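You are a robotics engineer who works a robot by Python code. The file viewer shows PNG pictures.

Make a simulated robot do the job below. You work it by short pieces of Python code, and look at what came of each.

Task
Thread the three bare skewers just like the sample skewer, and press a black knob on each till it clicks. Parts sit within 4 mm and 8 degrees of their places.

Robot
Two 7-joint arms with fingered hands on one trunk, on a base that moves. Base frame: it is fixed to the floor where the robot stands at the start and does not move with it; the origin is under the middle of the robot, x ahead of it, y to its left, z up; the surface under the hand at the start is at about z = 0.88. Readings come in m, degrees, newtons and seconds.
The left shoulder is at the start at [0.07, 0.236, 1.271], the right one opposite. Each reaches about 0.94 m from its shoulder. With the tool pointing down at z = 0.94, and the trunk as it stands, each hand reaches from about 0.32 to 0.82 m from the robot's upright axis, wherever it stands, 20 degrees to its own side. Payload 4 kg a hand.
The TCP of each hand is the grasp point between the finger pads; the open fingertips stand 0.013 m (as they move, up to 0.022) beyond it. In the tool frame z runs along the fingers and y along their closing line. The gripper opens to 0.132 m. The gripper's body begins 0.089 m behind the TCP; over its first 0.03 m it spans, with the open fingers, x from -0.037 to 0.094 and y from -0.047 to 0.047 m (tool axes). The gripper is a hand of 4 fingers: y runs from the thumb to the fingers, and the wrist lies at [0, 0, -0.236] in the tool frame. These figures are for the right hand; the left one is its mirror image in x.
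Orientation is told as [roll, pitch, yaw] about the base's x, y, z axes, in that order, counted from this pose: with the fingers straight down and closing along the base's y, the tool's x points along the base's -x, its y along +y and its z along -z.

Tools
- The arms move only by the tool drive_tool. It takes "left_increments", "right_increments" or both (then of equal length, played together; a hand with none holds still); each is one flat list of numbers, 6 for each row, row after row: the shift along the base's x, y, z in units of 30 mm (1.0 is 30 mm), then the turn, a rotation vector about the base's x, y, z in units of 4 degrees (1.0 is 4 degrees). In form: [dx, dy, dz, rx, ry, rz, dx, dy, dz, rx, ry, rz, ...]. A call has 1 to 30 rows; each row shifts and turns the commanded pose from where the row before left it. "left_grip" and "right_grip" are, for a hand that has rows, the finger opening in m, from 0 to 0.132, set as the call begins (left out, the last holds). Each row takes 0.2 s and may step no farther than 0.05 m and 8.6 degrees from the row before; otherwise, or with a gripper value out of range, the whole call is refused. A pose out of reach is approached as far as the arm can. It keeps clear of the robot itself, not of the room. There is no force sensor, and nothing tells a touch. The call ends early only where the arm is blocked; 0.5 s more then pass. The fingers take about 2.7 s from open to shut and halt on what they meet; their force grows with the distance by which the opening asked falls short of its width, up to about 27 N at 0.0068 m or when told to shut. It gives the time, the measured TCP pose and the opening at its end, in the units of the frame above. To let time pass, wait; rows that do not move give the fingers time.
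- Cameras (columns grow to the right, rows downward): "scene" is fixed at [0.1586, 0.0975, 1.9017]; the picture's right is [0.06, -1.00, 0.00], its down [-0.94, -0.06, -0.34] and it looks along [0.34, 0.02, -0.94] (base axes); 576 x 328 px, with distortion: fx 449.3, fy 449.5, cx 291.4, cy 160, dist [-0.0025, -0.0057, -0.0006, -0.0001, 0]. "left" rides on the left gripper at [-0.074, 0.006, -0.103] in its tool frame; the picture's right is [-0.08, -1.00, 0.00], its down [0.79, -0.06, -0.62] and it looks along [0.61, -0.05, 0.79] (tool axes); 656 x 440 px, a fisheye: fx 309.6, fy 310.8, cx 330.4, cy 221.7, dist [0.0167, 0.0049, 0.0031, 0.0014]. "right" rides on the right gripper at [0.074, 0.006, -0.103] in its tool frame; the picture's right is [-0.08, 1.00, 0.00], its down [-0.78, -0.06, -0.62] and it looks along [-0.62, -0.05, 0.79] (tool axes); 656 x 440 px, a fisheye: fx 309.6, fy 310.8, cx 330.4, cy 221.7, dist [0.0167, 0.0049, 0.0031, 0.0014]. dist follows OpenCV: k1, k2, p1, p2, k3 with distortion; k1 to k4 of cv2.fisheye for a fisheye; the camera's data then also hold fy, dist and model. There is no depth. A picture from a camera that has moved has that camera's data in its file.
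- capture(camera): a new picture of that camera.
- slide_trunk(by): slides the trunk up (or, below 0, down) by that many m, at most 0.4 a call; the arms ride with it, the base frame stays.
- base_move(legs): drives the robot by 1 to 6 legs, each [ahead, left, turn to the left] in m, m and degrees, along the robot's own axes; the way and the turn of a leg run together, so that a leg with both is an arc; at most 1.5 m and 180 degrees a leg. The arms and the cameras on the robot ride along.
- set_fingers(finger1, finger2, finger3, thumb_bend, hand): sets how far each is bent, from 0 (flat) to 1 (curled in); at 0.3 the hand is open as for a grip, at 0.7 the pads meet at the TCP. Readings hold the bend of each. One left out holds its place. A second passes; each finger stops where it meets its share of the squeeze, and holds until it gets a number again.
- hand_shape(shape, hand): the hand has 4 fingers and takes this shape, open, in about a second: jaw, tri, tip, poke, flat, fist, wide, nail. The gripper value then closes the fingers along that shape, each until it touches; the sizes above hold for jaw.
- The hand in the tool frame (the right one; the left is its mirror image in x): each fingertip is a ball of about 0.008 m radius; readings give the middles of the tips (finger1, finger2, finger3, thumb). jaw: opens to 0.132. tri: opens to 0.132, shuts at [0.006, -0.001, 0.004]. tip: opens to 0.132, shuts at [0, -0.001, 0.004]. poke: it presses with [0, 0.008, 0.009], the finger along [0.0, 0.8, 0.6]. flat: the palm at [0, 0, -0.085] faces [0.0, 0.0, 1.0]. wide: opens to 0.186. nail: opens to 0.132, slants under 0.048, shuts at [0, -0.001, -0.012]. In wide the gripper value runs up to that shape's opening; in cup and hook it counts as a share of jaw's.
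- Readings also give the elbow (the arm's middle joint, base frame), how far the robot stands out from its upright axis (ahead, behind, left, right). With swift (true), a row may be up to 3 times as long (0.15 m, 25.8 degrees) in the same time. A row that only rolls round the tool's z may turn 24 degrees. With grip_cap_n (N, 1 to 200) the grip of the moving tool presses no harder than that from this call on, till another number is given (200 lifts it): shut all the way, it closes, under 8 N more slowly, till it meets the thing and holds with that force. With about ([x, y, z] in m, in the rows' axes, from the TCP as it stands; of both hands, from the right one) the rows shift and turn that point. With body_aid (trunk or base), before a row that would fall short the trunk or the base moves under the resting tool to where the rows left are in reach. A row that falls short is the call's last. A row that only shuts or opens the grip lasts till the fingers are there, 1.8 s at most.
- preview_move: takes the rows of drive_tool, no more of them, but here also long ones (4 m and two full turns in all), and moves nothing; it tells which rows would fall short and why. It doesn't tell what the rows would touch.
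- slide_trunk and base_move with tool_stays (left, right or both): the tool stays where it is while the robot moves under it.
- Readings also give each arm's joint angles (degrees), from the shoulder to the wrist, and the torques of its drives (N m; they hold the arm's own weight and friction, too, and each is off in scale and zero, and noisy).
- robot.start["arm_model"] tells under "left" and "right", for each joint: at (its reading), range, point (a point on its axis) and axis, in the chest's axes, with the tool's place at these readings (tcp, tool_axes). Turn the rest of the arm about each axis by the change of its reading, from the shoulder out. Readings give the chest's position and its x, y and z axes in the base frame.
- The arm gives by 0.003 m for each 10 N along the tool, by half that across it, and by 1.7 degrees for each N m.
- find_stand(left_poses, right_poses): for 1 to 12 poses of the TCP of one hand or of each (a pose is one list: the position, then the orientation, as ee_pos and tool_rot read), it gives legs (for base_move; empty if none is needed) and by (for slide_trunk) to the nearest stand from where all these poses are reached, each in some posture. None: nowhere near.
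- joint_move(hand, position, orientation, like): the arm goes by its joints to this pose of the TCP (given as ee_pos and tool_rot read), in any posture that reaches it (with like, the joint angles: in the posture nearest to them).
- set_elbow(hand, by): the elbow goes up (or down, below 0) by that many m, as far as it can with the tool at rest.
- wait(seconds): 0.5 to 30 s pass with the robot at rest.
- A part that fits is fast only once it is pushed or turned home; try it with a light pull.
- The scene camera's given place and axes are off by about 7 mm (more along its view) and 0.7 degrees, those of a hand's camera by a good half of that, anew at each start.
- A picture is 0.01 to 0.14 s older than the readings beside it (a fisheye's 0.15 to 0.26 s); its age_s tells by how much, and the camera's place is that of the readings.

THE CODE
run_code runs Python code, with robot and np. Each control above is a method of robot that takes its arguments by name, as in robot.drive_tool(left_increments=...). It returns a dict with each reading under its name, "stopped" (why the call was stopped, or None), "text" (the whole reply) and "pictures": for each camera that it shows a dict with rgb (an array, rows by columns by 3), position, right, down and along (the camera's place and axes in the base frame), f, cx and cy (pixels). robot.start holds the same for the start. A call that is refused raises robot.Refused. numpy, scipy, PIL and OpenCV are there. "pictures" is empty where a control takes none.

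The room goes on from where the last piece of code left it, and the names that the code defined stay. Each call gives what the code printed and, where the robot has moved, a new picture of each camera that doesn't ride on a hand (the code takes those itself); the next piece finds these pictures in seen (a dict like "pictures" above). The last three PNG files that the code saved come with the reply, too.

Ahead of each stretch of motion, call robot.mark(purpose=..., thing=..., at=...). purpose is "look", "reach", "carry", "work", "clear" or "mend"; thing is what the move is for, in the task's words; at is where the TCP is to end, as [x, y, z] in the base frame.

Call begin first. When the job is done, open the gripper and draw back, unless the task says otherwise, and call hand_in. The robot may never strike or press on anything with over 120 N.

Request:
begin()

```text
The code runs in /workdir/runs/start0.
time: 0.0
left_ee_pos: [0.4066, 0.4576, 1.1158]
left_tool_rot: [-0.1, 0.0, 0.0]
left_grip_width: 0.1319
left_shape: jaw
left_bend: [0.3, 0.3, 0.3, 0.3]
left_fingertips: [[-0.023, 0.0738, 0.0055], [0.0001, 0.0739, 0.0046], [0.0232, 0.0744, 0.0052], [-0.0003, -0.0752, 0.0041]]
left_joint angles: [-4.1, 128.2, 3.9, 116.3, -69.8, 32.9, -144.8]
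left_joint torques: [9.48, 18.21, 9.38, -3.2, 0.21, 0.02, -0.02]
left_elbow: [0.1165, 0.5077, 1.4894]
right_ee_pos: [0.5787, 0.0288, 1.1851]
right_tool_rot: [-0.2, 0.1, 0.0]
right_grip_width: 0.1318
right_shape: jaw
right_bend: [0.3, 0.3, 0.3, 0.3]
right_fingertips: [[0.0225, 0.0739, 0.0052], [0.0, 0.0737, 0.0049], [-0.0231, 0.074, 0.005], [-0.0001, -0.0746, 0.0042]]
right_joint angles: [128.7, -7.2, -118.1, 60.2, -83.7, 49.0, 60.2]
right_joint torques: [26.38, 10.04, 5.17, -4.68, 0.11, 0.1, -0.02]
right_elbow: [0.3459, -0.1654, 1.4735]
trunk travel left (down, up): [-0.75, 0.19]
robot x, y, heading: [0.0003, 0.0026, -0.2]
stands out: [0.632, 0.288, 0.593, 0.297]
chest position: [0.0055, 0.0033, 1.2719]
chest axes: [[1.0, 0.0, -0.0031], [0.0, 1.0, -0.002], [0.0031, 0.002, 1.0]]
at 0 s; pictures: scene
```

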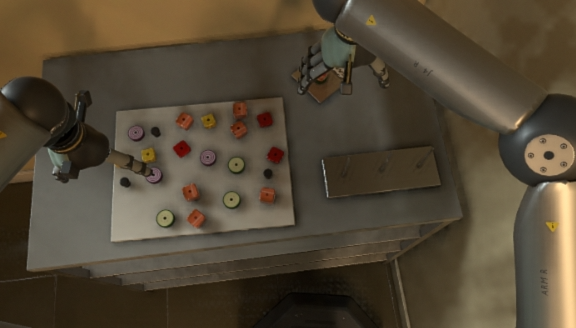

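```python
import cv2, json
from PIL import Image
def save(p,name,scale=1):
    im=Image.fromarray(p['rgb'])
    if scale!=1: im=im.resize((int(im.width*scale),int(im.height*scale)),Image.LANCZOS)
    im.save(name)
print(robot.start.keys())
P0={}
for c in ['scene','left','right']:
    r=robot.capture(camera=c)
    P0[c]=r['pictures'][c]
    print({k:v for k,v in P0[c].items() if k!='rgb'})
save(P0['scene'],'scene0.png',3)
save(P0['left'],'left0.png',2)
save(P0['right'],'right0.png',2)
print(robot.start['arm_model'])
```

```text
dict_keys(['stopped', 'text', 'time', 'left_ee_pos', 'left_tool_rot', 'left_grip_width', 'left_shape', 'left_bend', 'left_fingertips', 'left_joint angles', 'left_joint torques', 'left_elbow', 'right_ee_pos', 'right_tool_rot', 'right_grip_width', 'right_shape', 'right_bend', 'right_fingertips', 'right_joint angles', 'right_joint torques', 'right_elbow', 'trunk travel left (down, up)', 'robot x, y, heading', 'stands out', 'chest position', 'chest axes', 'pictures', 'arm_model'])
{'position': array([0.1586, 0.0975, 1.9017]), 'right': array([ 0.061 , -0.9981,  0.    ]), 'down': array([-0.9378, -0.0573, -0.3424]), 'along': array([ 0.3418,  0.0209, -0.9395]), 'f': 449.3, 'cx': 291.4, 'cy': 160.0, 'fy': 449.5, 'dist': array([-0.0025, -0.0057, -0.0006, -0.0001,  0.    ]), 'model': 'radial', 'age_s': 0.036}
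{'position': array([0.4809, 0.4641, 1.2173]), 'right': array([ 7.81e-02, -9.97e-01, -5.00e-04]), 'down': array([-0.7839, -0.0617,  0.6178]), 'along': array([-0.6159, -0.0479, -0.7864]), 'f': 309.6, 'cx': 330.4, 'cy': 221.7, 'fy': 310.8, 'dist': array([0.0167, 0.0049, 0.0031, 0.0014]), 'model': 'fisheye', 'age_s': 0.209}
{'position': array([0.5043, 0.0342, 1.2903]), 'right': array([ 0.0776,  0.997 , -0.0014]), 'down': array([ 0.7857, -0.0603,  0.6157]), 'along': array([ 0.6137, -0.0488, -0.788 ]), 'f': 309.6, 'cx': 330.4, 'cy': 221.7, 'fy': 310.8, 'dist': array([0.0167, 0.0049, 0.0031, 0.0014]), 'model': 'fisheye', 'age_s': 0.212}
{'left': {'at': [-4.12, 128.22, 3.94, 116.27, -69.75, 32.94, -144.82], 'range': [[-66.0, 170.0], [-23.0, 147.0], [-147.0, 147.0], [2.0, 144.0], [-84.0, 84.0], [-115.0, 115.0], [-172.0, 172.0]], 'point': [[0.066, 0.1597, 0.0008], [0.066, 0.233, 0.0009], [0.0704, 0.3147, 0.0654], [0.1121, 0.5042, 0.2154], [0.3729, 0.4177, 0.1522], [0.3978, 0.4528, 0.0865], [0.3981, 0.4529, 0.0315]], 'axis': [[0.0, -1.0, -0.002], [0.9976, 0.0001, -0.0688], [-0.0425, -0.7845, -0.6187], [0.0147, 0.6187, -0.7855], [-0.4803, -0.6846, -0.5483], [-0.8177, 0.5757, -0.0024], [-0.0051, -0.003, 1.0]], 'slides': [False, False, False, False, False, False, False], 'tcp': [0.399, 0.4535, -0.1498], 'tool_axes': [[-1.0, -0.0005, -0.0051], [-0.0005, 1.0, 0.003], [0.0051, 0.003, -1.0]]}, 'right': {'at': [128.66, -7.2, -118.14, 60.15, -83.66, 48.95, 60.21], 'range': [[-66.0, 170.0], [-23.0, 147.0], [-147.0, 147.0], [2.0, 144.0], [-84.0, 84.0], [-115.0, 115.0], [-172.0, 172.0]], 'point': [[0.066, -0.1648, 0.0002], [0.066, -0.238, 0.0], [0.1465, -0.2251, 0.0649], [0.341, -0.1674, 0.2026], [0.5175, 0.0524, 0.2074], [0.5691, 0.0231, 0.1561], [0.5694, 0.0232, 0.1011]], 'axis': [[0.0, -1.0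, -0.002], [0.6271, 0.0015, -0.7789], [0.7728, 0.1241, 0.6224], [-0.599, 0.4666, 0.6507], [0.5659, -0.3282, 0.7563], [0.4969, 0.8678, 0.0047], [0.0052, 0.0025, -1.0]], 'slides': [False, False, False, False, False, False, False], 'tcp': [0.5704, 0.0237, -0.0803], 'tool_axes': [[-1.0, 0.0002, -0.0052], [0.0002, 1.0, 0.0025], [0.0052, 0.0025, -1.0]]}}
at 0 s; pictures: scene0.png, left0.png, right0.png
```

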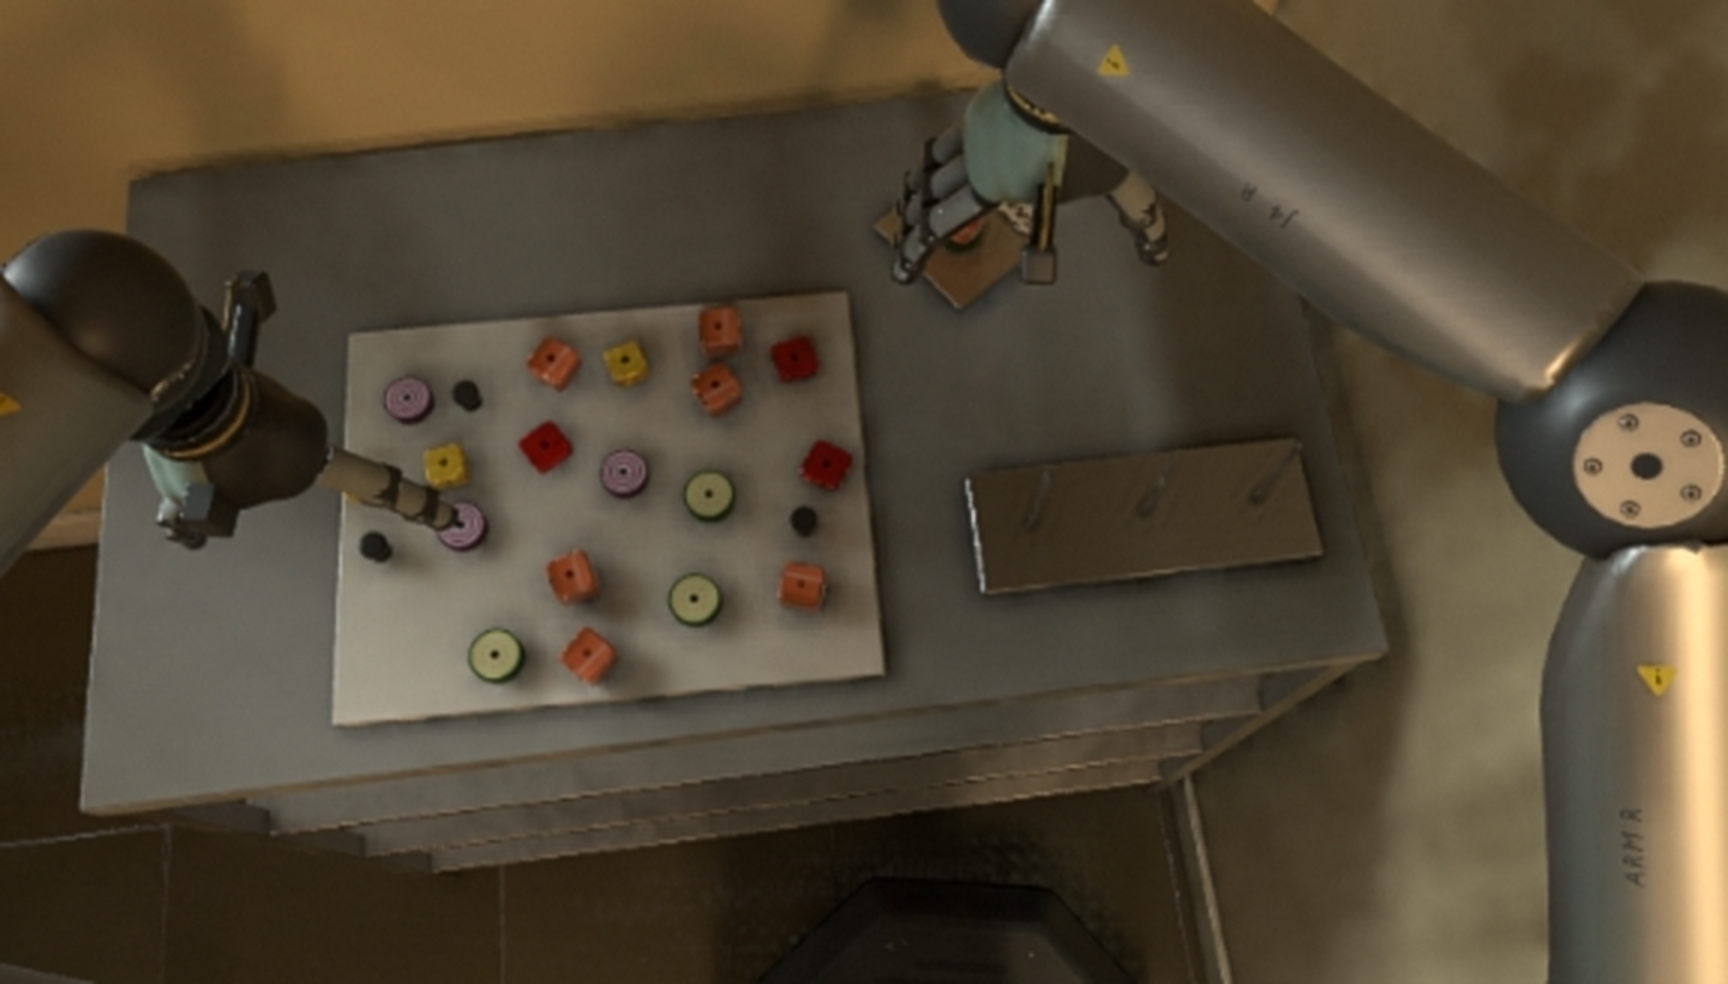

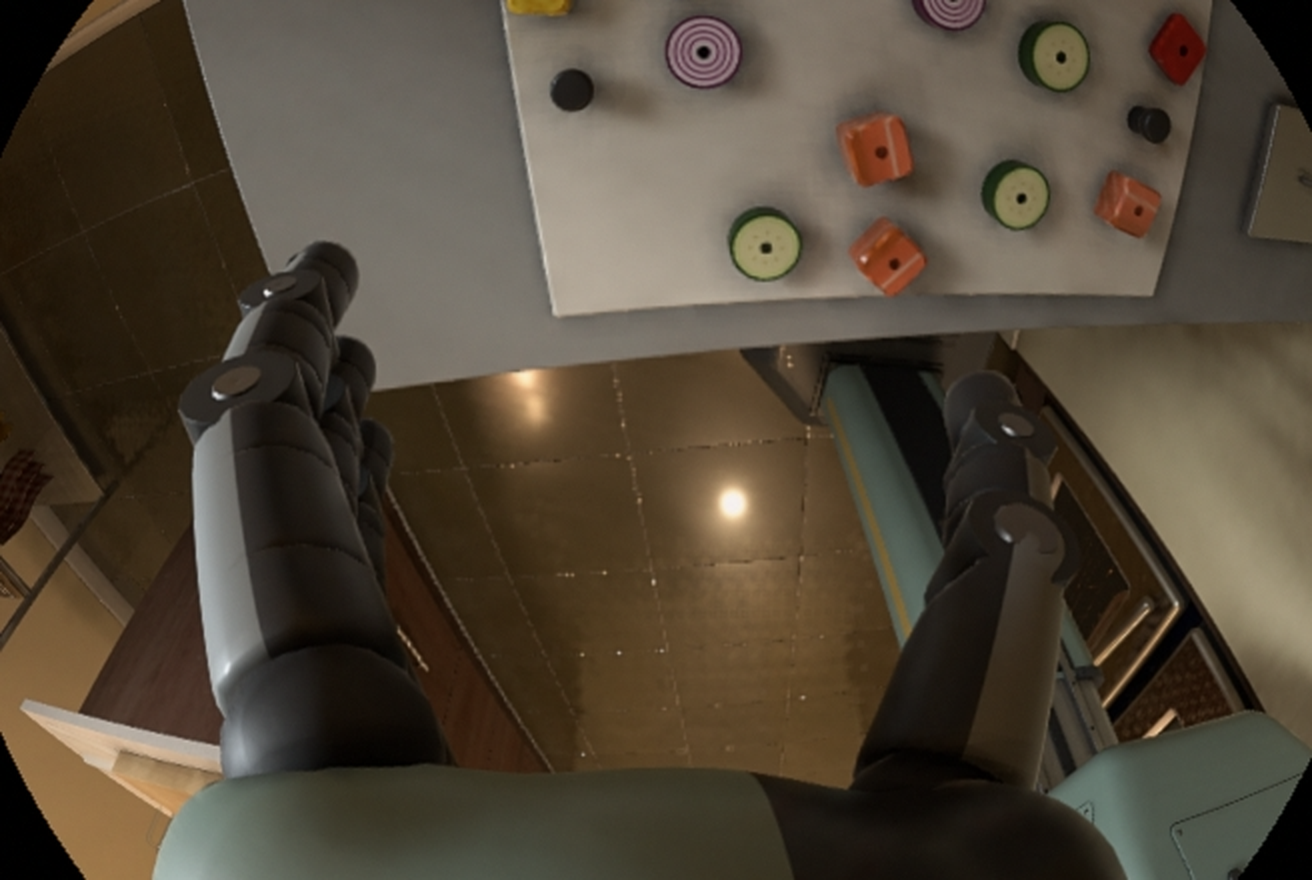

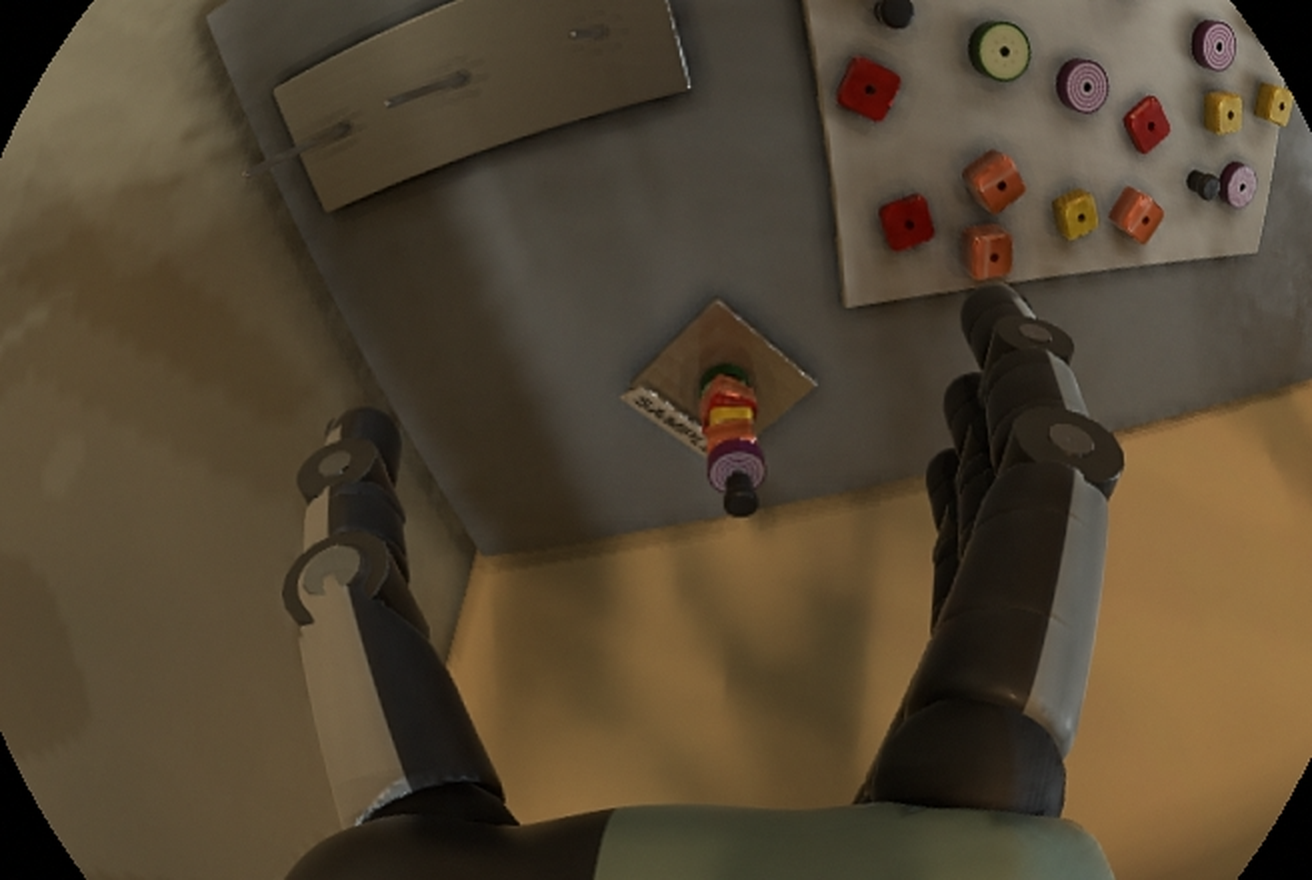

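```python
def crop(p,box,name,scale=8,gamma=1.0):
    a=p['rgb'] if isinstance(p,dict) else p
    if gamma!=1: a=(255*(a/255.)**gamma).astype(np.uint8)
    im=Image.fromarray(a).crop(box)
    im=im.resize((int(im.width*scale),int(im.height*scale)),Image.BICUBIC)
    im.save(name); return im
crop(P0['right'],(300,140,420,270),'a.png',8,0.7)
crop(P0['right'],(100,0,360,120),'b.png',6,0.7)
crop(P0['scene'],(310,130,450,210),'c.png',10,0.7)
```

```text
at 0 s; pictures: a.png, b.png, c.png
```

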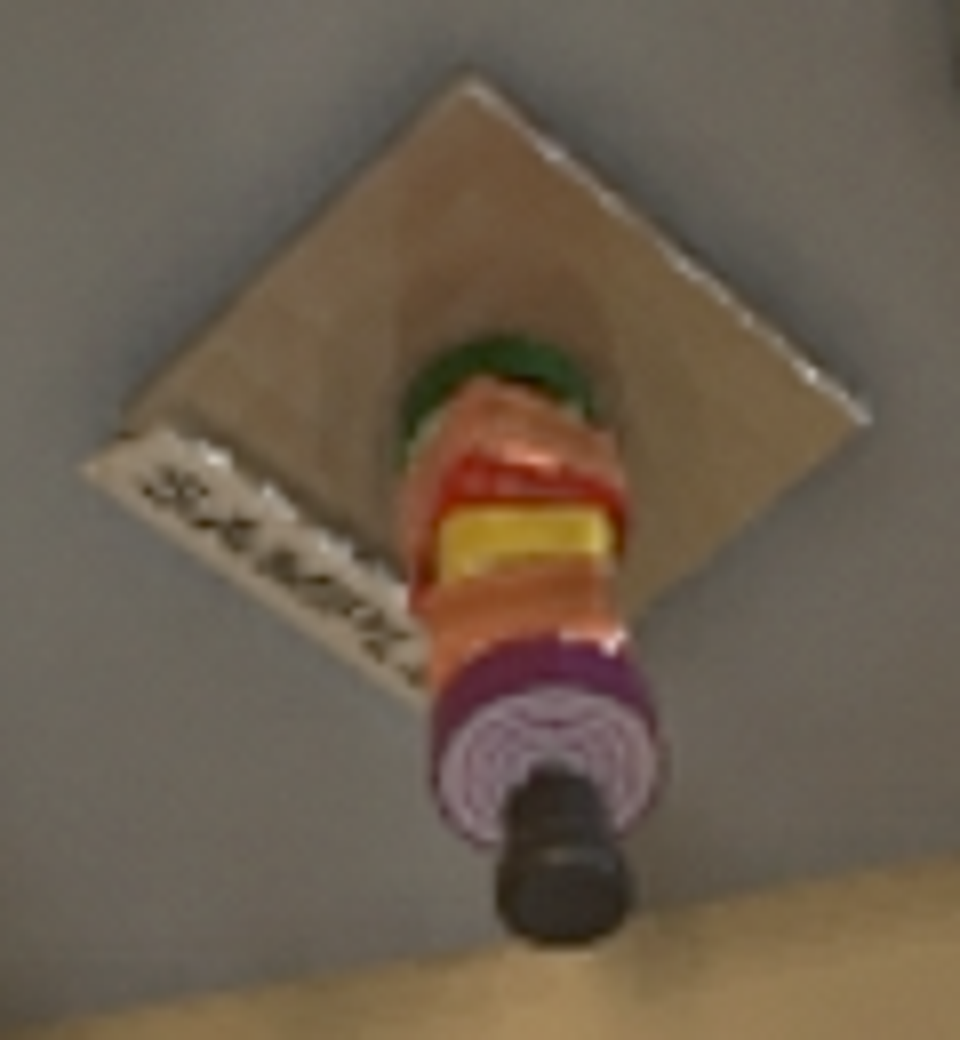

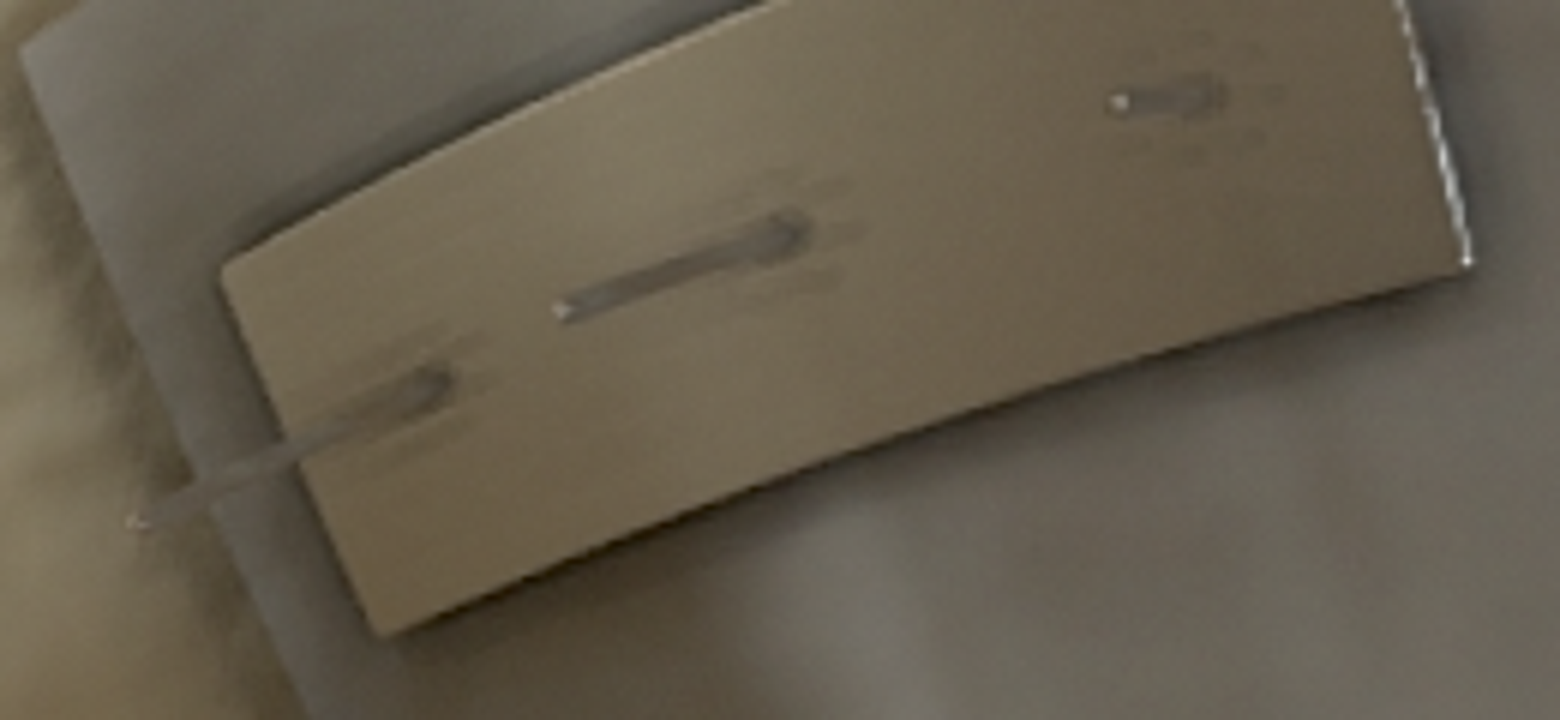

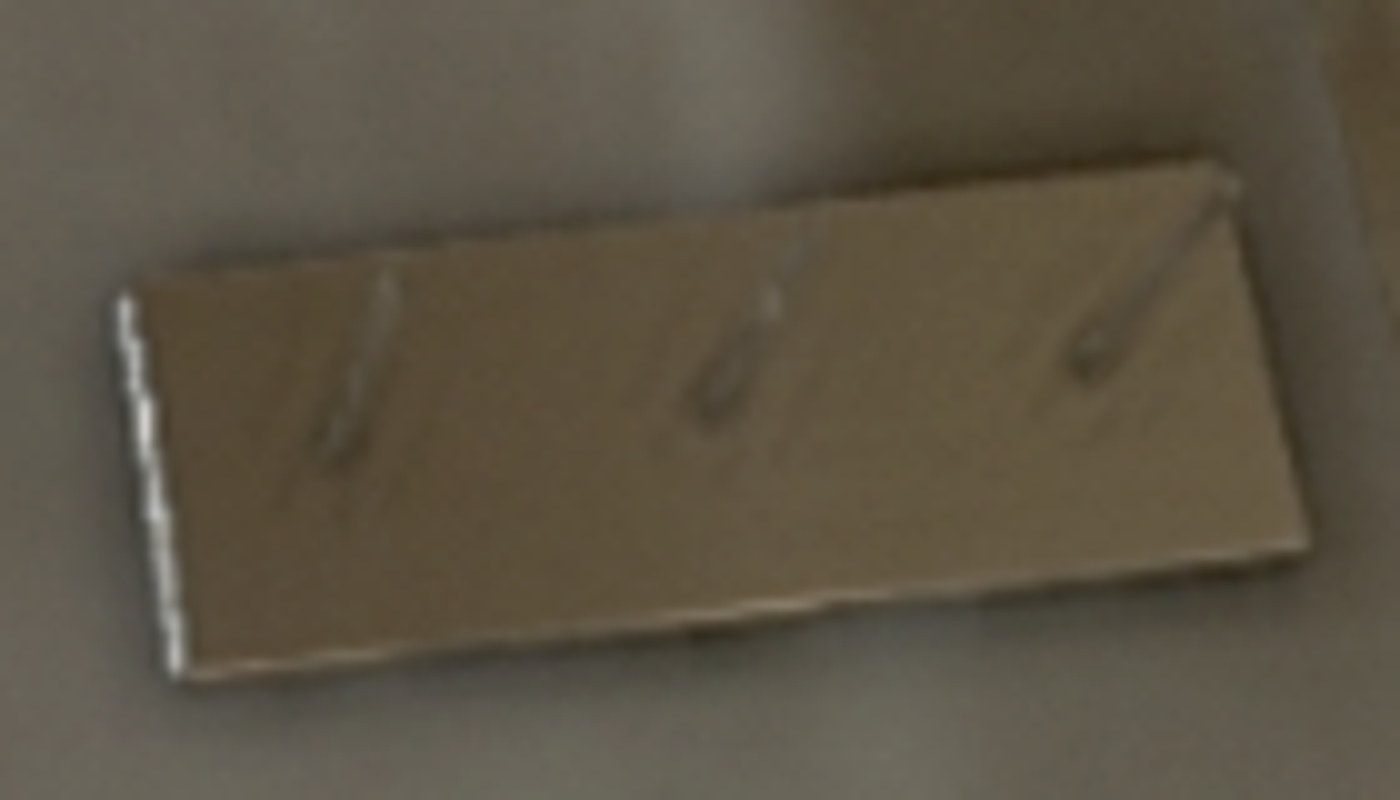

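```python
from scipy.spatial.transform import Rotation as Rot
from scipy.optimize import least_squares
np.set_printoptions(precision=4,suppress=True,linewidth=160)
def camR(p):
    M=np.stack([p['right'],p['down'],p['along']],1)
    u,s,vt=np.linalg.svd(M); return u@vt
def proj_c(p,Xc):
    Xc=np.atleast_2d(Xc); d=p['dist']
    if p['model']=='fisheye':
        r=np.hypot(Xc[:,0],Xc[:,1]); th=np.arctan2(r,Xc[:,2])
        td=th*(1+d[0]*th**2+d[1]*th**4+d[2]*th**6+d[3]*th**8)
        s=td/np.maximum(r,1e-12); x=Xc[:,0]*s; y=Xc[:,1]*s
    else:
        a=Xc[:,0]/Xc[:,2]; b=Xc[:,1]/Xc[:,2]; r2=a*a+b*b
        k=1+d[0]*r2+d[1]*r2**2+d[4]*r2**3
        x=a*k+2*d[2]*a*b+d[3]*(r2+2*a*a); y=b*k+d[2]*(r2+2*b*b)+2*d[3]*a*b
    return np.stack([p['f']*x+p['cx'],p['fy']*y+p['cy']],1)
def unproj_c(p,uv):
    uv=np.atleast_2d(uv).astype(float); d=p['dist']
    x=(uv[:,0]-p['cx'])/p['f']; y=(uv[:,1]-p['cy'])/p['fy']
    if p['model']=='fisheye':
        td=np.hypot(x,y); th=td.copy()
        for _ in range(12): th=td/(1+d[0]*th**2+d[1]*th**4+d[2]*th**6+d[3]*th**8)
        s=np.sin(th)/np.maximum(td,1e-12)
        return np.stack([x*s,y*s,np.cos(th)],1)
    a,b=x.copy(),y.copy()
    for _ in range(8):
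        r2=a*a+b*b;k=1+d[0]*r2+d[1]*r2**2+d[4]*r2**3
        a=(x-2*d[2]*a*b-d[3]*(r2+2*a*a))/k; b=(y-d[2]*(r2+2*b*b)-2*d[3]*a*b)/k
    v=np.stack([a,b,np.ones_like(a)],1); return v/np.linalg.norm(v,axis=1,keepdims=True)
from PIL import ImageDraw
def gridcrop(p,box,name,scale=8,gamma=0.7,step=10,pts=None):
    a=p['rgb'] if isinstance(p,dict) else p
    a=(255*(a/255.)**gamma).astype(np.uint8)
    im=Image.fromarray(a).crop(box); im=im.resize((im.width*scale,im.height*scale),Image.BICUBIC)
    dr=ImageDraw.Draw(im)
    if step:
        for u in range(-(-box[0]//step)*step,box[2],step):
            X=(u-box[0]+.5)*scale; dr.line([X,0,X,8],fill='white'); dr.text((X+2,8),str(u),fill='yellow')
        for v in range(-(-box[1]//step)*step,box[3],step):
            Y=(v-box[1]+.5)*scale; dr.line([0,Y,8,Y],fill='white'); dr.text((10,Y-4),str(v),fill='yellow')
    if pts is not None:
        for u,v in np.atleast_2d(pts):
            X=(u-box[0]+.5)*scale;Y=(v-box[1]+.5)*scale; dr.ellipse([X-1.5,Y-1.5,X+1.5,Y+1.5],fill='cyan')
    if name: im.save(name)
    return im
gridcrop(P0['scene'],(105,90,305,250),'a.png',8)
gridcrop(P0['right'],(390,0,656,165),'b.png',6)
gridcrop(P0['left'],(240,0,656,170),'c.png',4)
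```

```text
at 0 s; pictures: a.png, b.png, c.png
```

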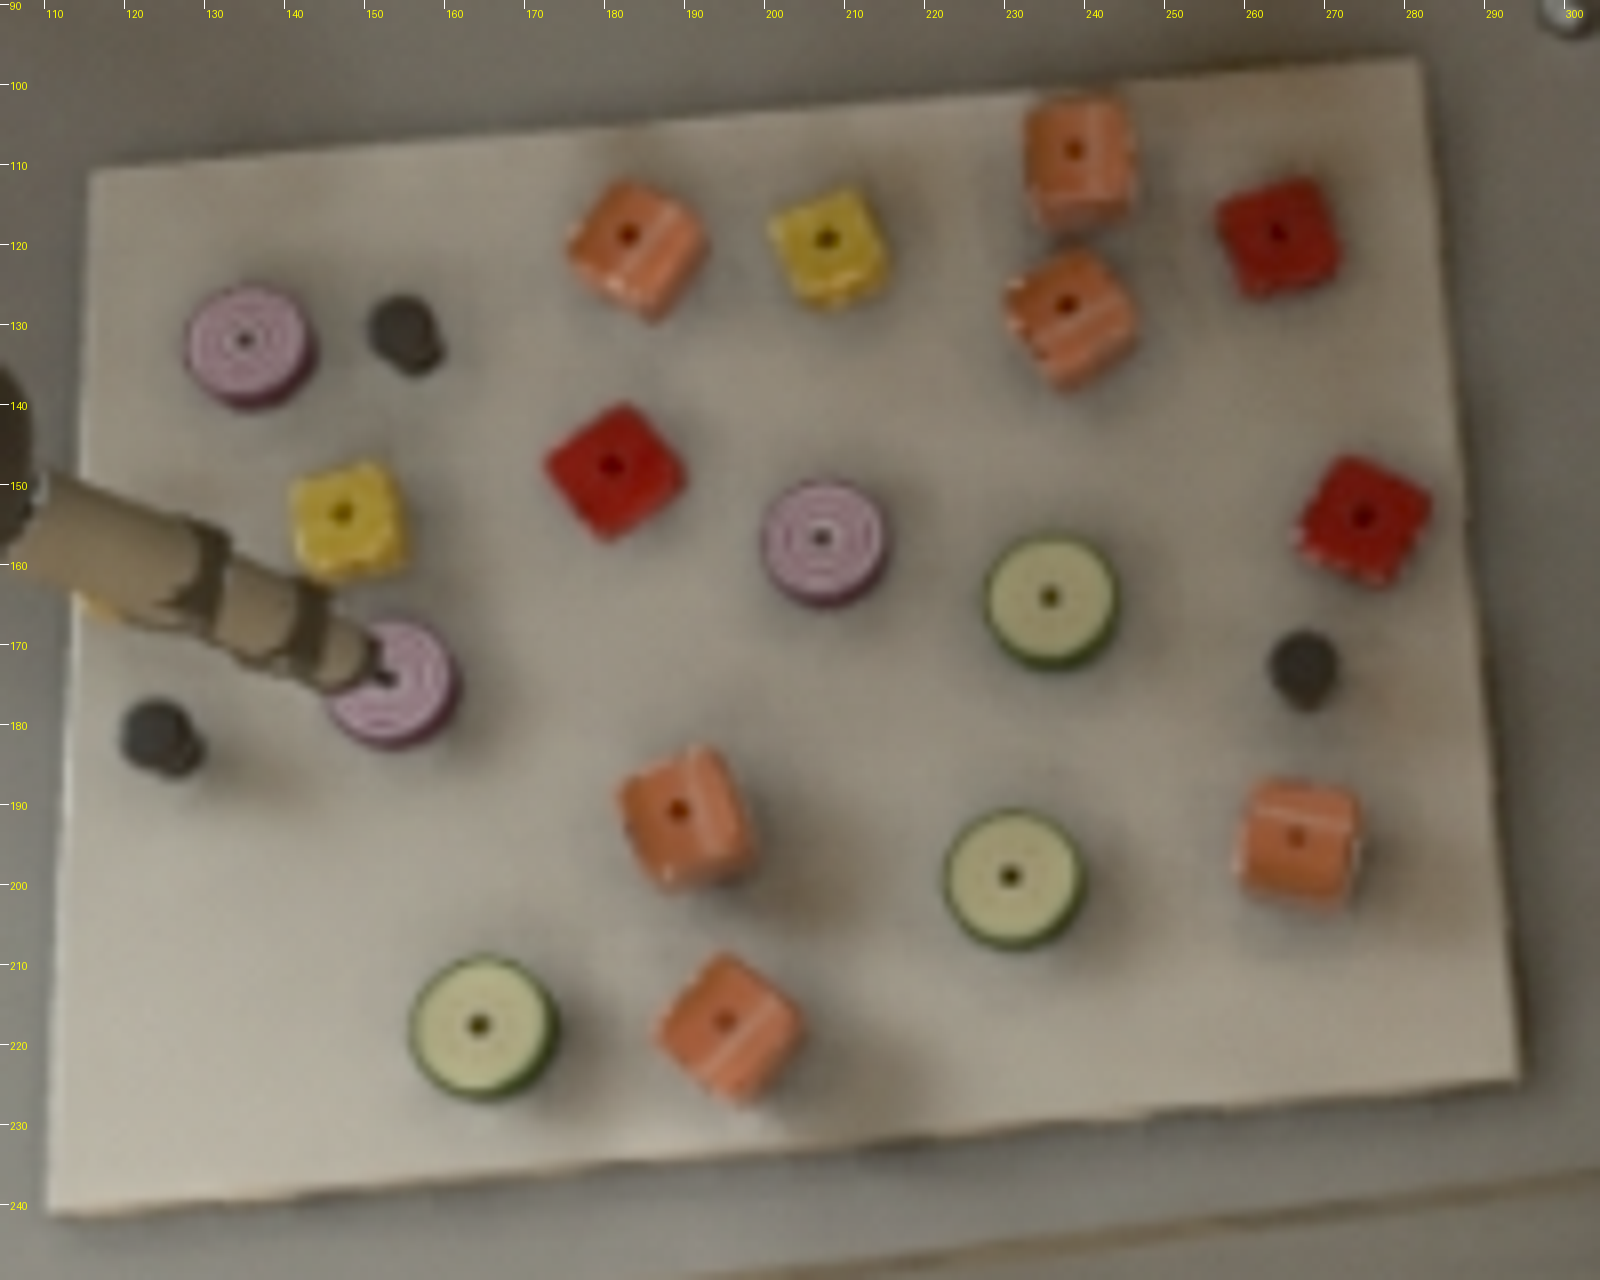

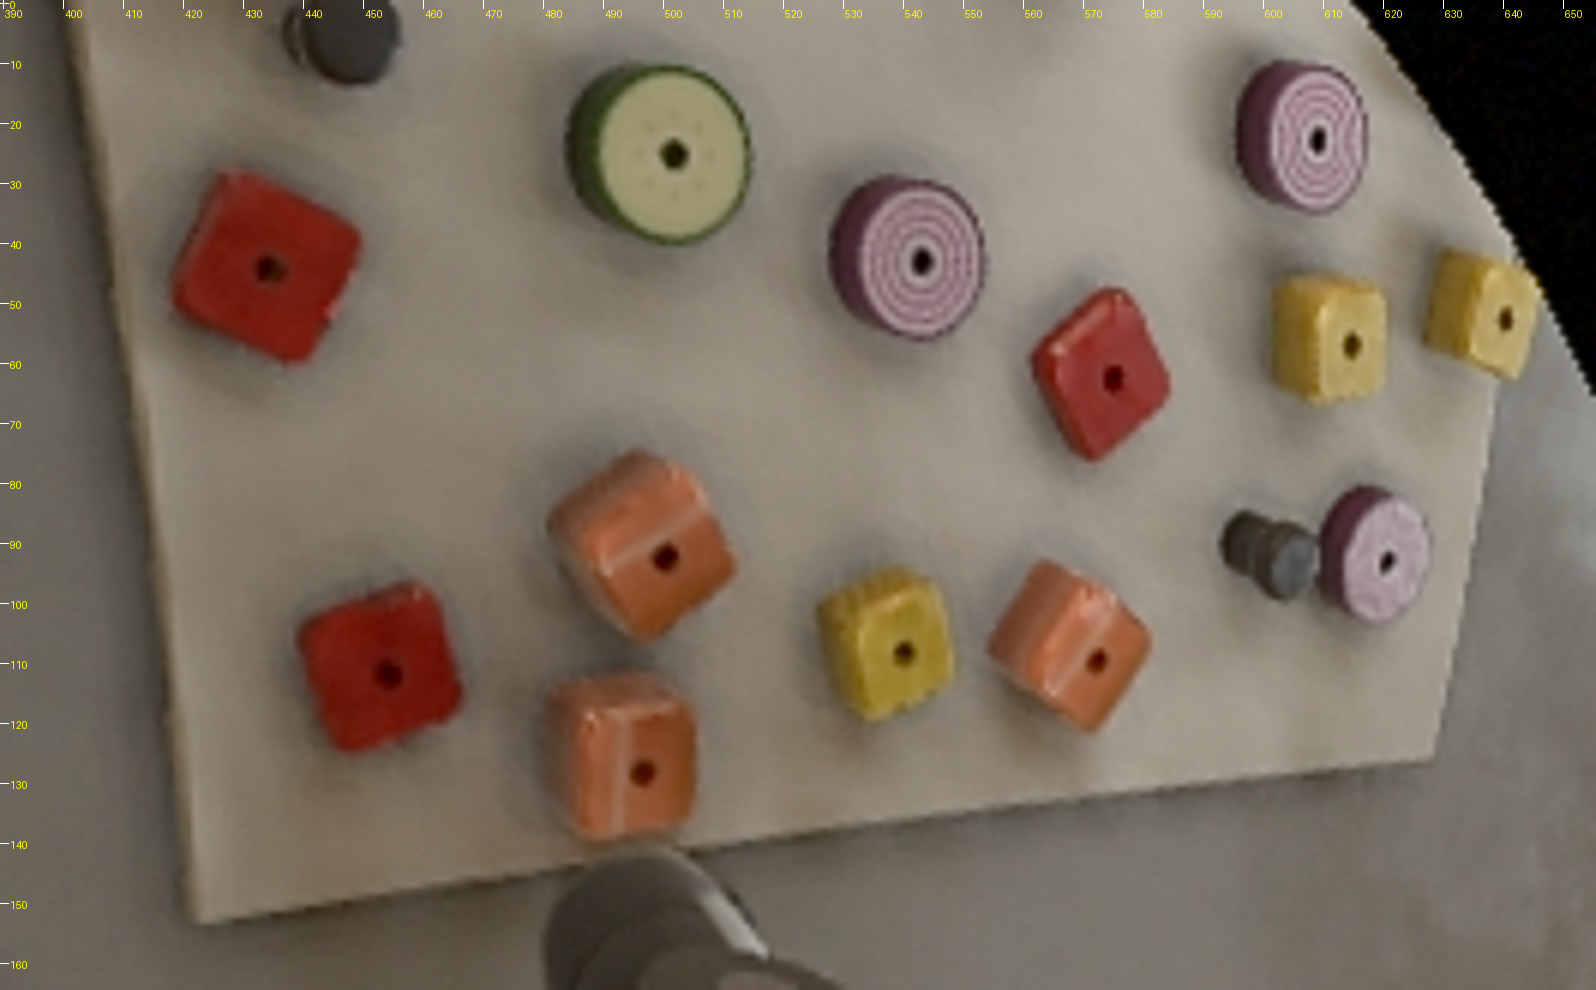

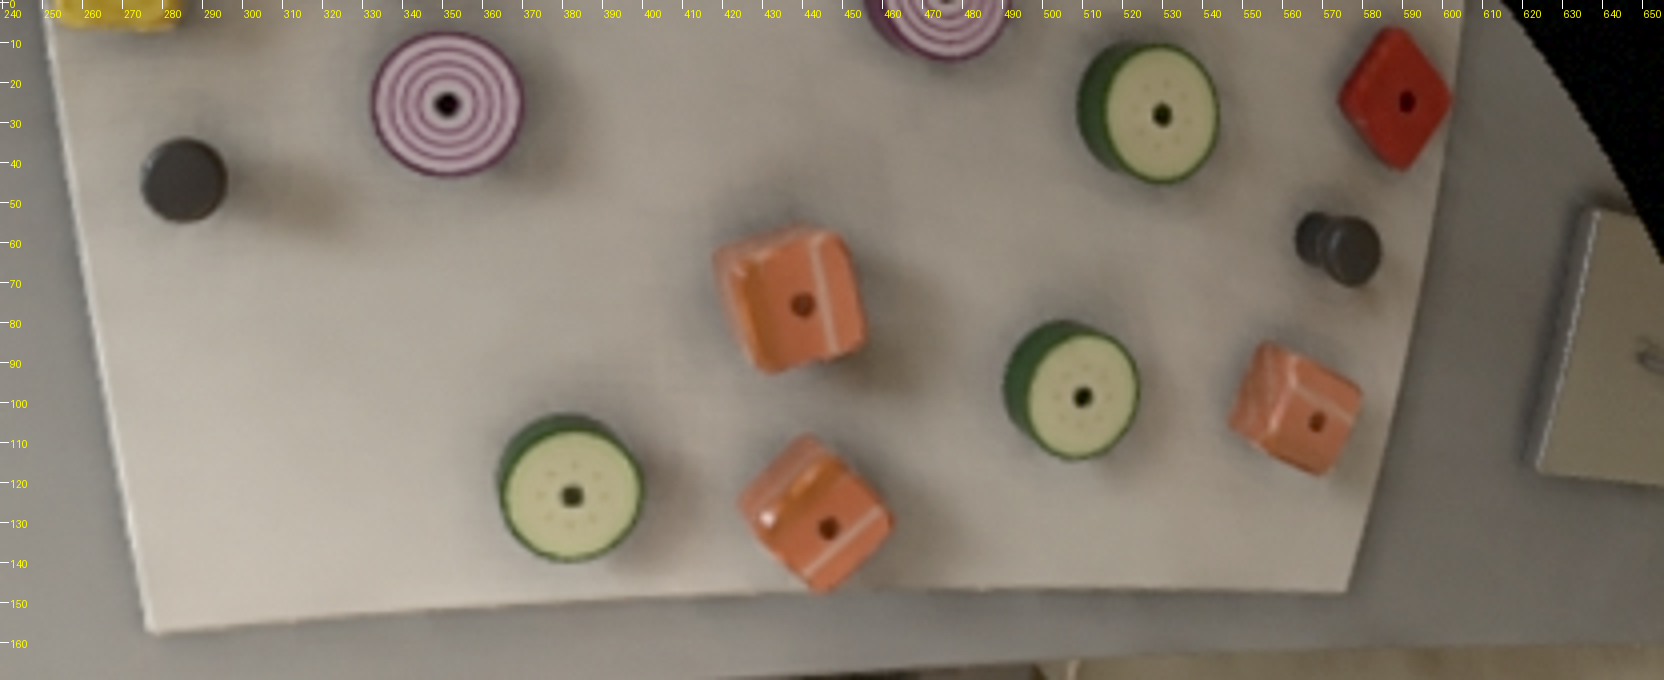

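```python
def c2p(o,s,X,Y): return np.array([o[0]+X/s-.5,o[1]+Y/s-.5])
def darkc(p,uv,r=3.0,chan=None):
    a=p['rgb'].astype(float); g=a[...,0] if chan is None else a[...,chan]
    uv=np.array(uv,float)
    for _ in range(4):
        u0,v0=int(round(uv[0])),int(round(uv[1])); R=int(r+3)
        vs,us=np.mgrid[max(v0-R,0):min(v0+R+1,g.shape[0]),max(u0-R,0):min(u0+R+1,g.shape[1])]
        G=g[vs,us]; d=np.hypot(us-uv[0],vs-uv[1])
        bg=np.median(G[(d>r)&(d<r+1.5)]); mn=G[d<=r].min()
        w=np.clip((bg-G)/(bg-mn+1e-6)-.25,0,.6)*(d<=r)
        uv=np.array([(w*us).sum(),(w*vs).sum()])/w.sum()
    return uv
sc={'O1':(245,340),'O2':(821,537),'S1':(629,235),'Y1':(826,238),'S2':(1074,149),'S3':(1066,305),'R1':(1277,233),'R2':(611,466),'R3':(1363,516),'Y2':(342,513),'Z1':(1049,597),'Z2':(1010,876),'Z3':(478,1025),'S4':(678,810),'S5':(725,1021),'S6':(1296,836)}
sc2={'O3':(386,678),'K1':(401,328),'K2':(1304,663),'K3':(156,733),'bFL':(90,172),'bFR':(1419,58),'bNR':(1521,1080),'bNL':(48,1215)}
ri={'R3':(269,268),'Z1':(674,154),'O2':(922,260),'O3':(1318,140),'R2':(1113,378),'Y2':(1351,345),'Y3':(1505,319),'O1':(1387,561),'S3':(665,557),'S2':(643,772),'R1':(388,674),'Y1':(904,653),'S1':(1097,660)}
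ri2={'K1':(1293,565),'K2':(355,38),'bFR':(199,924),'bFL':(1434,757)}
le={'O3':(447,104),'Z1':(1162,114),'R3':(1407,101),'S4':(803,304),'Z2':(1082,397),'S6':(1317,421),'Z3':(572,496),'S5':(828,528)}
le2={'K3':(184,180),'K2':(1355,252),'bNL':(150,633),'bNR':(1347,592)}
obs0=[]
for cam,o,s,d1,d2,r in [('scene',(105,90),8,sc,sc2,2.2),('right',(390,0),6,ri,ri2,3.5),('left',(240,0),4,le,le2,4.0)]:
    for k,v in d1.items():
        q=c2p(o,s,*v); q2=darkc(P0[cam],q,r); obs0.append((cam,k,q2,0.2))
        if np.linalg.norm(q-q2)>.4: print(cam,k,q,q2)
    for k,v in d2.items(): obs0.append((cam,k,c2p(o,s,*v),0.6))
# rack
for k,v in {'T1':(1120,101),'T2':(562,310),'T3':(137,521),'B1':(1200,96),'B2':(790,232),'B3':(436,385),'rFL':(1467,263),'rFR':(382,636),'rNR':(224,270)}.items():
    obs0.append(('right',k,c2p((100,0),6,*v),0.6 if k[0]!='B' else 1.5))
for k,v in {'T1':(390,272),'T3':(1232,182),'B1':(336,448),'B2':(715,405),'B3':(1088,360),'rFL':(122,290),'rFR':(1215,160),'rNR':(1308,542),'rNL':(178,675)}.items():
    obs0.append(('scene',k,c2p((310,130),10,*v),0.7 if k[0]!='B' else 1.5))
obs0.append(('left','rNL',c2p((240,0),4,1538,468),.7)); obs0.append(('left','rFL',c2p((240,0),4,1594,208),.7))
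names=sorted({o[1] for o in obs0})
def ray0(cam,uv): return P0[cam]['position'],camR(P0[cam])@unproj_c(P0[cam],uv)[0]
X0={}
for n in names:
    o=[x for x in obs0 if x[1]==n][0]; c,d=ray0(o[0],o[2]); X0[n]=c+d*(0.9-c[2])/d[2]
cams=['scene','left','right']
def unpack(x):
    return {c:(x[6*i:6*i+3],x[6*i+3:6*i+6]) for i,c in enumerate(cams)},{n:x[18+3*i:21+3*i] for i,n in enumerate(names)}
def res(x):
    C,X=unpack(x); r=[]
    for cam,n,uv,s in obs0:
        R=camR(P0[cam])@Rot.from_rotvec(C[cam][1]).as_matrix()
        r+=list((proj_c(P0[cam],R.T@(X[n]-P0[cam]['position']-C[cam][0]))[0]-uv)/s)
    for c in cams:
        k=1 if c=='scene' else .55
        r+=list(C[c][0]/(0.005*k))+list(C[c][1]/(np.radians(.5)*k))
    for g in ['O','S','Y','R','Z','K','b','r','T','B']:
        z=np.array([X[n][2] for n in names if n[0]==g]); r+=list((z-z.mean())/0.0003)
    for i in '123': r+=list((X['T'+i][:2]-X['B'+i][:2])/0.0003)
    return np.array(r)
sol=least_squares(res,np.concatenate([np.zeros(18)]+[X0[n] for n in names]),x_scale=1e-3)
C,X=unpack(sol.x); print(sol.cost, len(sol.fun)-len(sol.x))
for c in cams: print(c,C[c][0],np.degrees(C[c][1]))
for n in names: print(n,X[n])
```

```text
8.563078048164673 82
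scene [ 0.0029 -0.0023 -0.0003] [-0.033  -0.1007 -0.0828]
left [0.0008 0.0011 0.0007] [ 0.0764 -0.2162  0.3363]
right [-0.0017 -0.0004 -0.0006] [ 0.1069  0.0769 -0.4442]
B1 [ 0.5005 -0.0047  0.8893]
B2 [ 0.5169 -0.0939  0.8893]
B3 [ 0.5327 -0.1828  0.8893]
K1 [0.5805 0.4567 0.9005]
K2 [0.4907 0.1736 0.9005]
K3 [0.4486 0.5065 0.9005]
O1 [0.5763 0.5053 0.8927]
O2 [0.5236 0.3211 0.8927]
O3 [0.4709 0.4438 0.8927]
R1 [0.6334 0.1936 0.8904]
R2 [0.5432 0.388  0.8904]
R3 [0.5415 0.1598 0.8904]
S1 [0.6134 0.3899 0.9045]
S2 [0.6509 0.257  0.9045]
S3 [0.5985 0.2539 0.9046]
S4 [0.4331 0.3489 0.9046]
S5 [0.3726 0.3274 0.9045]
S6 [0.4365 0.1709 0.9045]
T1 [ 0.5005 -0.0047  1.0083]
T2 [ 0.5169 -0.0939  1.0083]
T3 [ 0.5327 -0.1828  1.0083]
Y1 [0.6184 0.3306 0.8987]
Y2 [0.5201 0.4638 0.8986]
Y3 [0.5015 0.5249 0.8986]
Z1 [0.5082 0.2507 0.8948]
Z2 [0.4225 0.2531 0.8948]
Z3 [0.3692 0.3995 0.8947]
bFL [0.6359 0.5709 0.8787]
bFR [0.7027 0.1552 0.8787]
bNL [0.3106 0.5183 0.8787]
bNR [0.3765 0.1021 0.8787]
rFL [0.5411 0.0465 0.8805]
rFR [ 0.5906 -0.2188  0.8806]
rNL [0.4452 0.0287 0.8806]
rNR [ 0.4933 -0.2365  0.8806]
at 0 s; pictures: none, as the robot has not moved
```

```python
def corr(p,dpos,drot):
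    q=dict(p); q['R']=camR(p)@Rot.from_rotvec(drot).as_matrix(); q['c']=p['position']+dpos; return q
Q0={c:corr(P0[c],*C[c]) for c in cams}
def proj(q,Xw): return proj_c(q,(np.atleast_2d(Xw)-q['c'])@q['R'])
def ray(q,uv): return q['R']@unproj_c(q,uv)[0]
def onz(q,uv,z):
    d=ray(q,uv); return q['c']+d*(z-q['c'][2])/d[2]
def rect(q,ctr,half=0.03,n=240,gamma=.7):
    t=(np.arange(n)+.5-n/2)/n*2*half
    gy,gx=np.meshgrid(-t,-t)  # up = +x, left = +y
    W=np.stack([ctr[0]+gx,ctr[1]+gy,np.full_like(gx,ctr[2])],-1).reshape(-1,3)
    uv=proj(q,W).reshape(n,n,2).astype(np.float32)
    a=cv2.remap(q['rgb'],uv[...,0],uv[...,1],cv2.INTER_CUBIC)
    return (255*(a/255.)**gamma).astype(np.uint8)
def sheet(ims,cols,name,labels=None):
    h,w=ims[0].shape[:2]; rows=-(-len(ims)//cols); S=Image.new('RGB',(cols*w,rows*h)); d=ImageDraw.Draw(S)
    for i,a in enumerate(ims):
        S.paste(Image.fromarray(a),((i%cols)*w,(i//cols)*h))
        if labels: d.text(((i%cols)*w+3,(i//cols)*h+3),labels[i],fill='cyan')
    S.save(name)
parts=[n for n in names if n[0] in 'ZSRYOK']
ims=[];lab=[]
for n in parts:
    cam='right' if n in ri or n=='K1' else 'left'
    if n in ('Z1','O3'): cam='left'
    a=rect(Q0[cam],X[n]).copy()
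    for k in range(0,240,40): a[k,:]=a[k,:]*.7; a[:,k]=a[:,k]*.7
    ims.append(a); lab.append(n+' '+cam)
sheet(ims,7,'a.png',lab)
Image.fromarray(rect(Q0['scene'],[0.52,0.18,0.895],half=0.44,n=1320)).crop((0,250,1320,1050)).save('b.png')
# sample
q=Q0['right']
cs=[onz(q,c2p((300,140),8,*v),0.8805) for v in [(470,78),(870,418),(120,420)]]
print(cs,(cs[1]+cs[2])/2)
sx=(cs[1]+cs[2])/2
for nm,v in {'knobtop':(565,893),'oniontop':(548,772)}.items():
    d=ray(q,c2p((300,140),8,*v)); t=((sx[:2]-q['c'][:2])@d[:2])/(d[:2]@d[:2]); print(nm,q['c']+t*d)
```

```text
[array([0.6913, 0.0586, 0.8805]), array([0.7684, 0.137 , 0.8805]), array([ 0.7599, -0.0114,  0.8805])] [0.7642 0.0628 0.8805]
knobtop [0.7642 0.0626 1.0151]
oniontop [0.7642 0.0625 0.9867]
at 0 s; pictures: a.png, b.png
```

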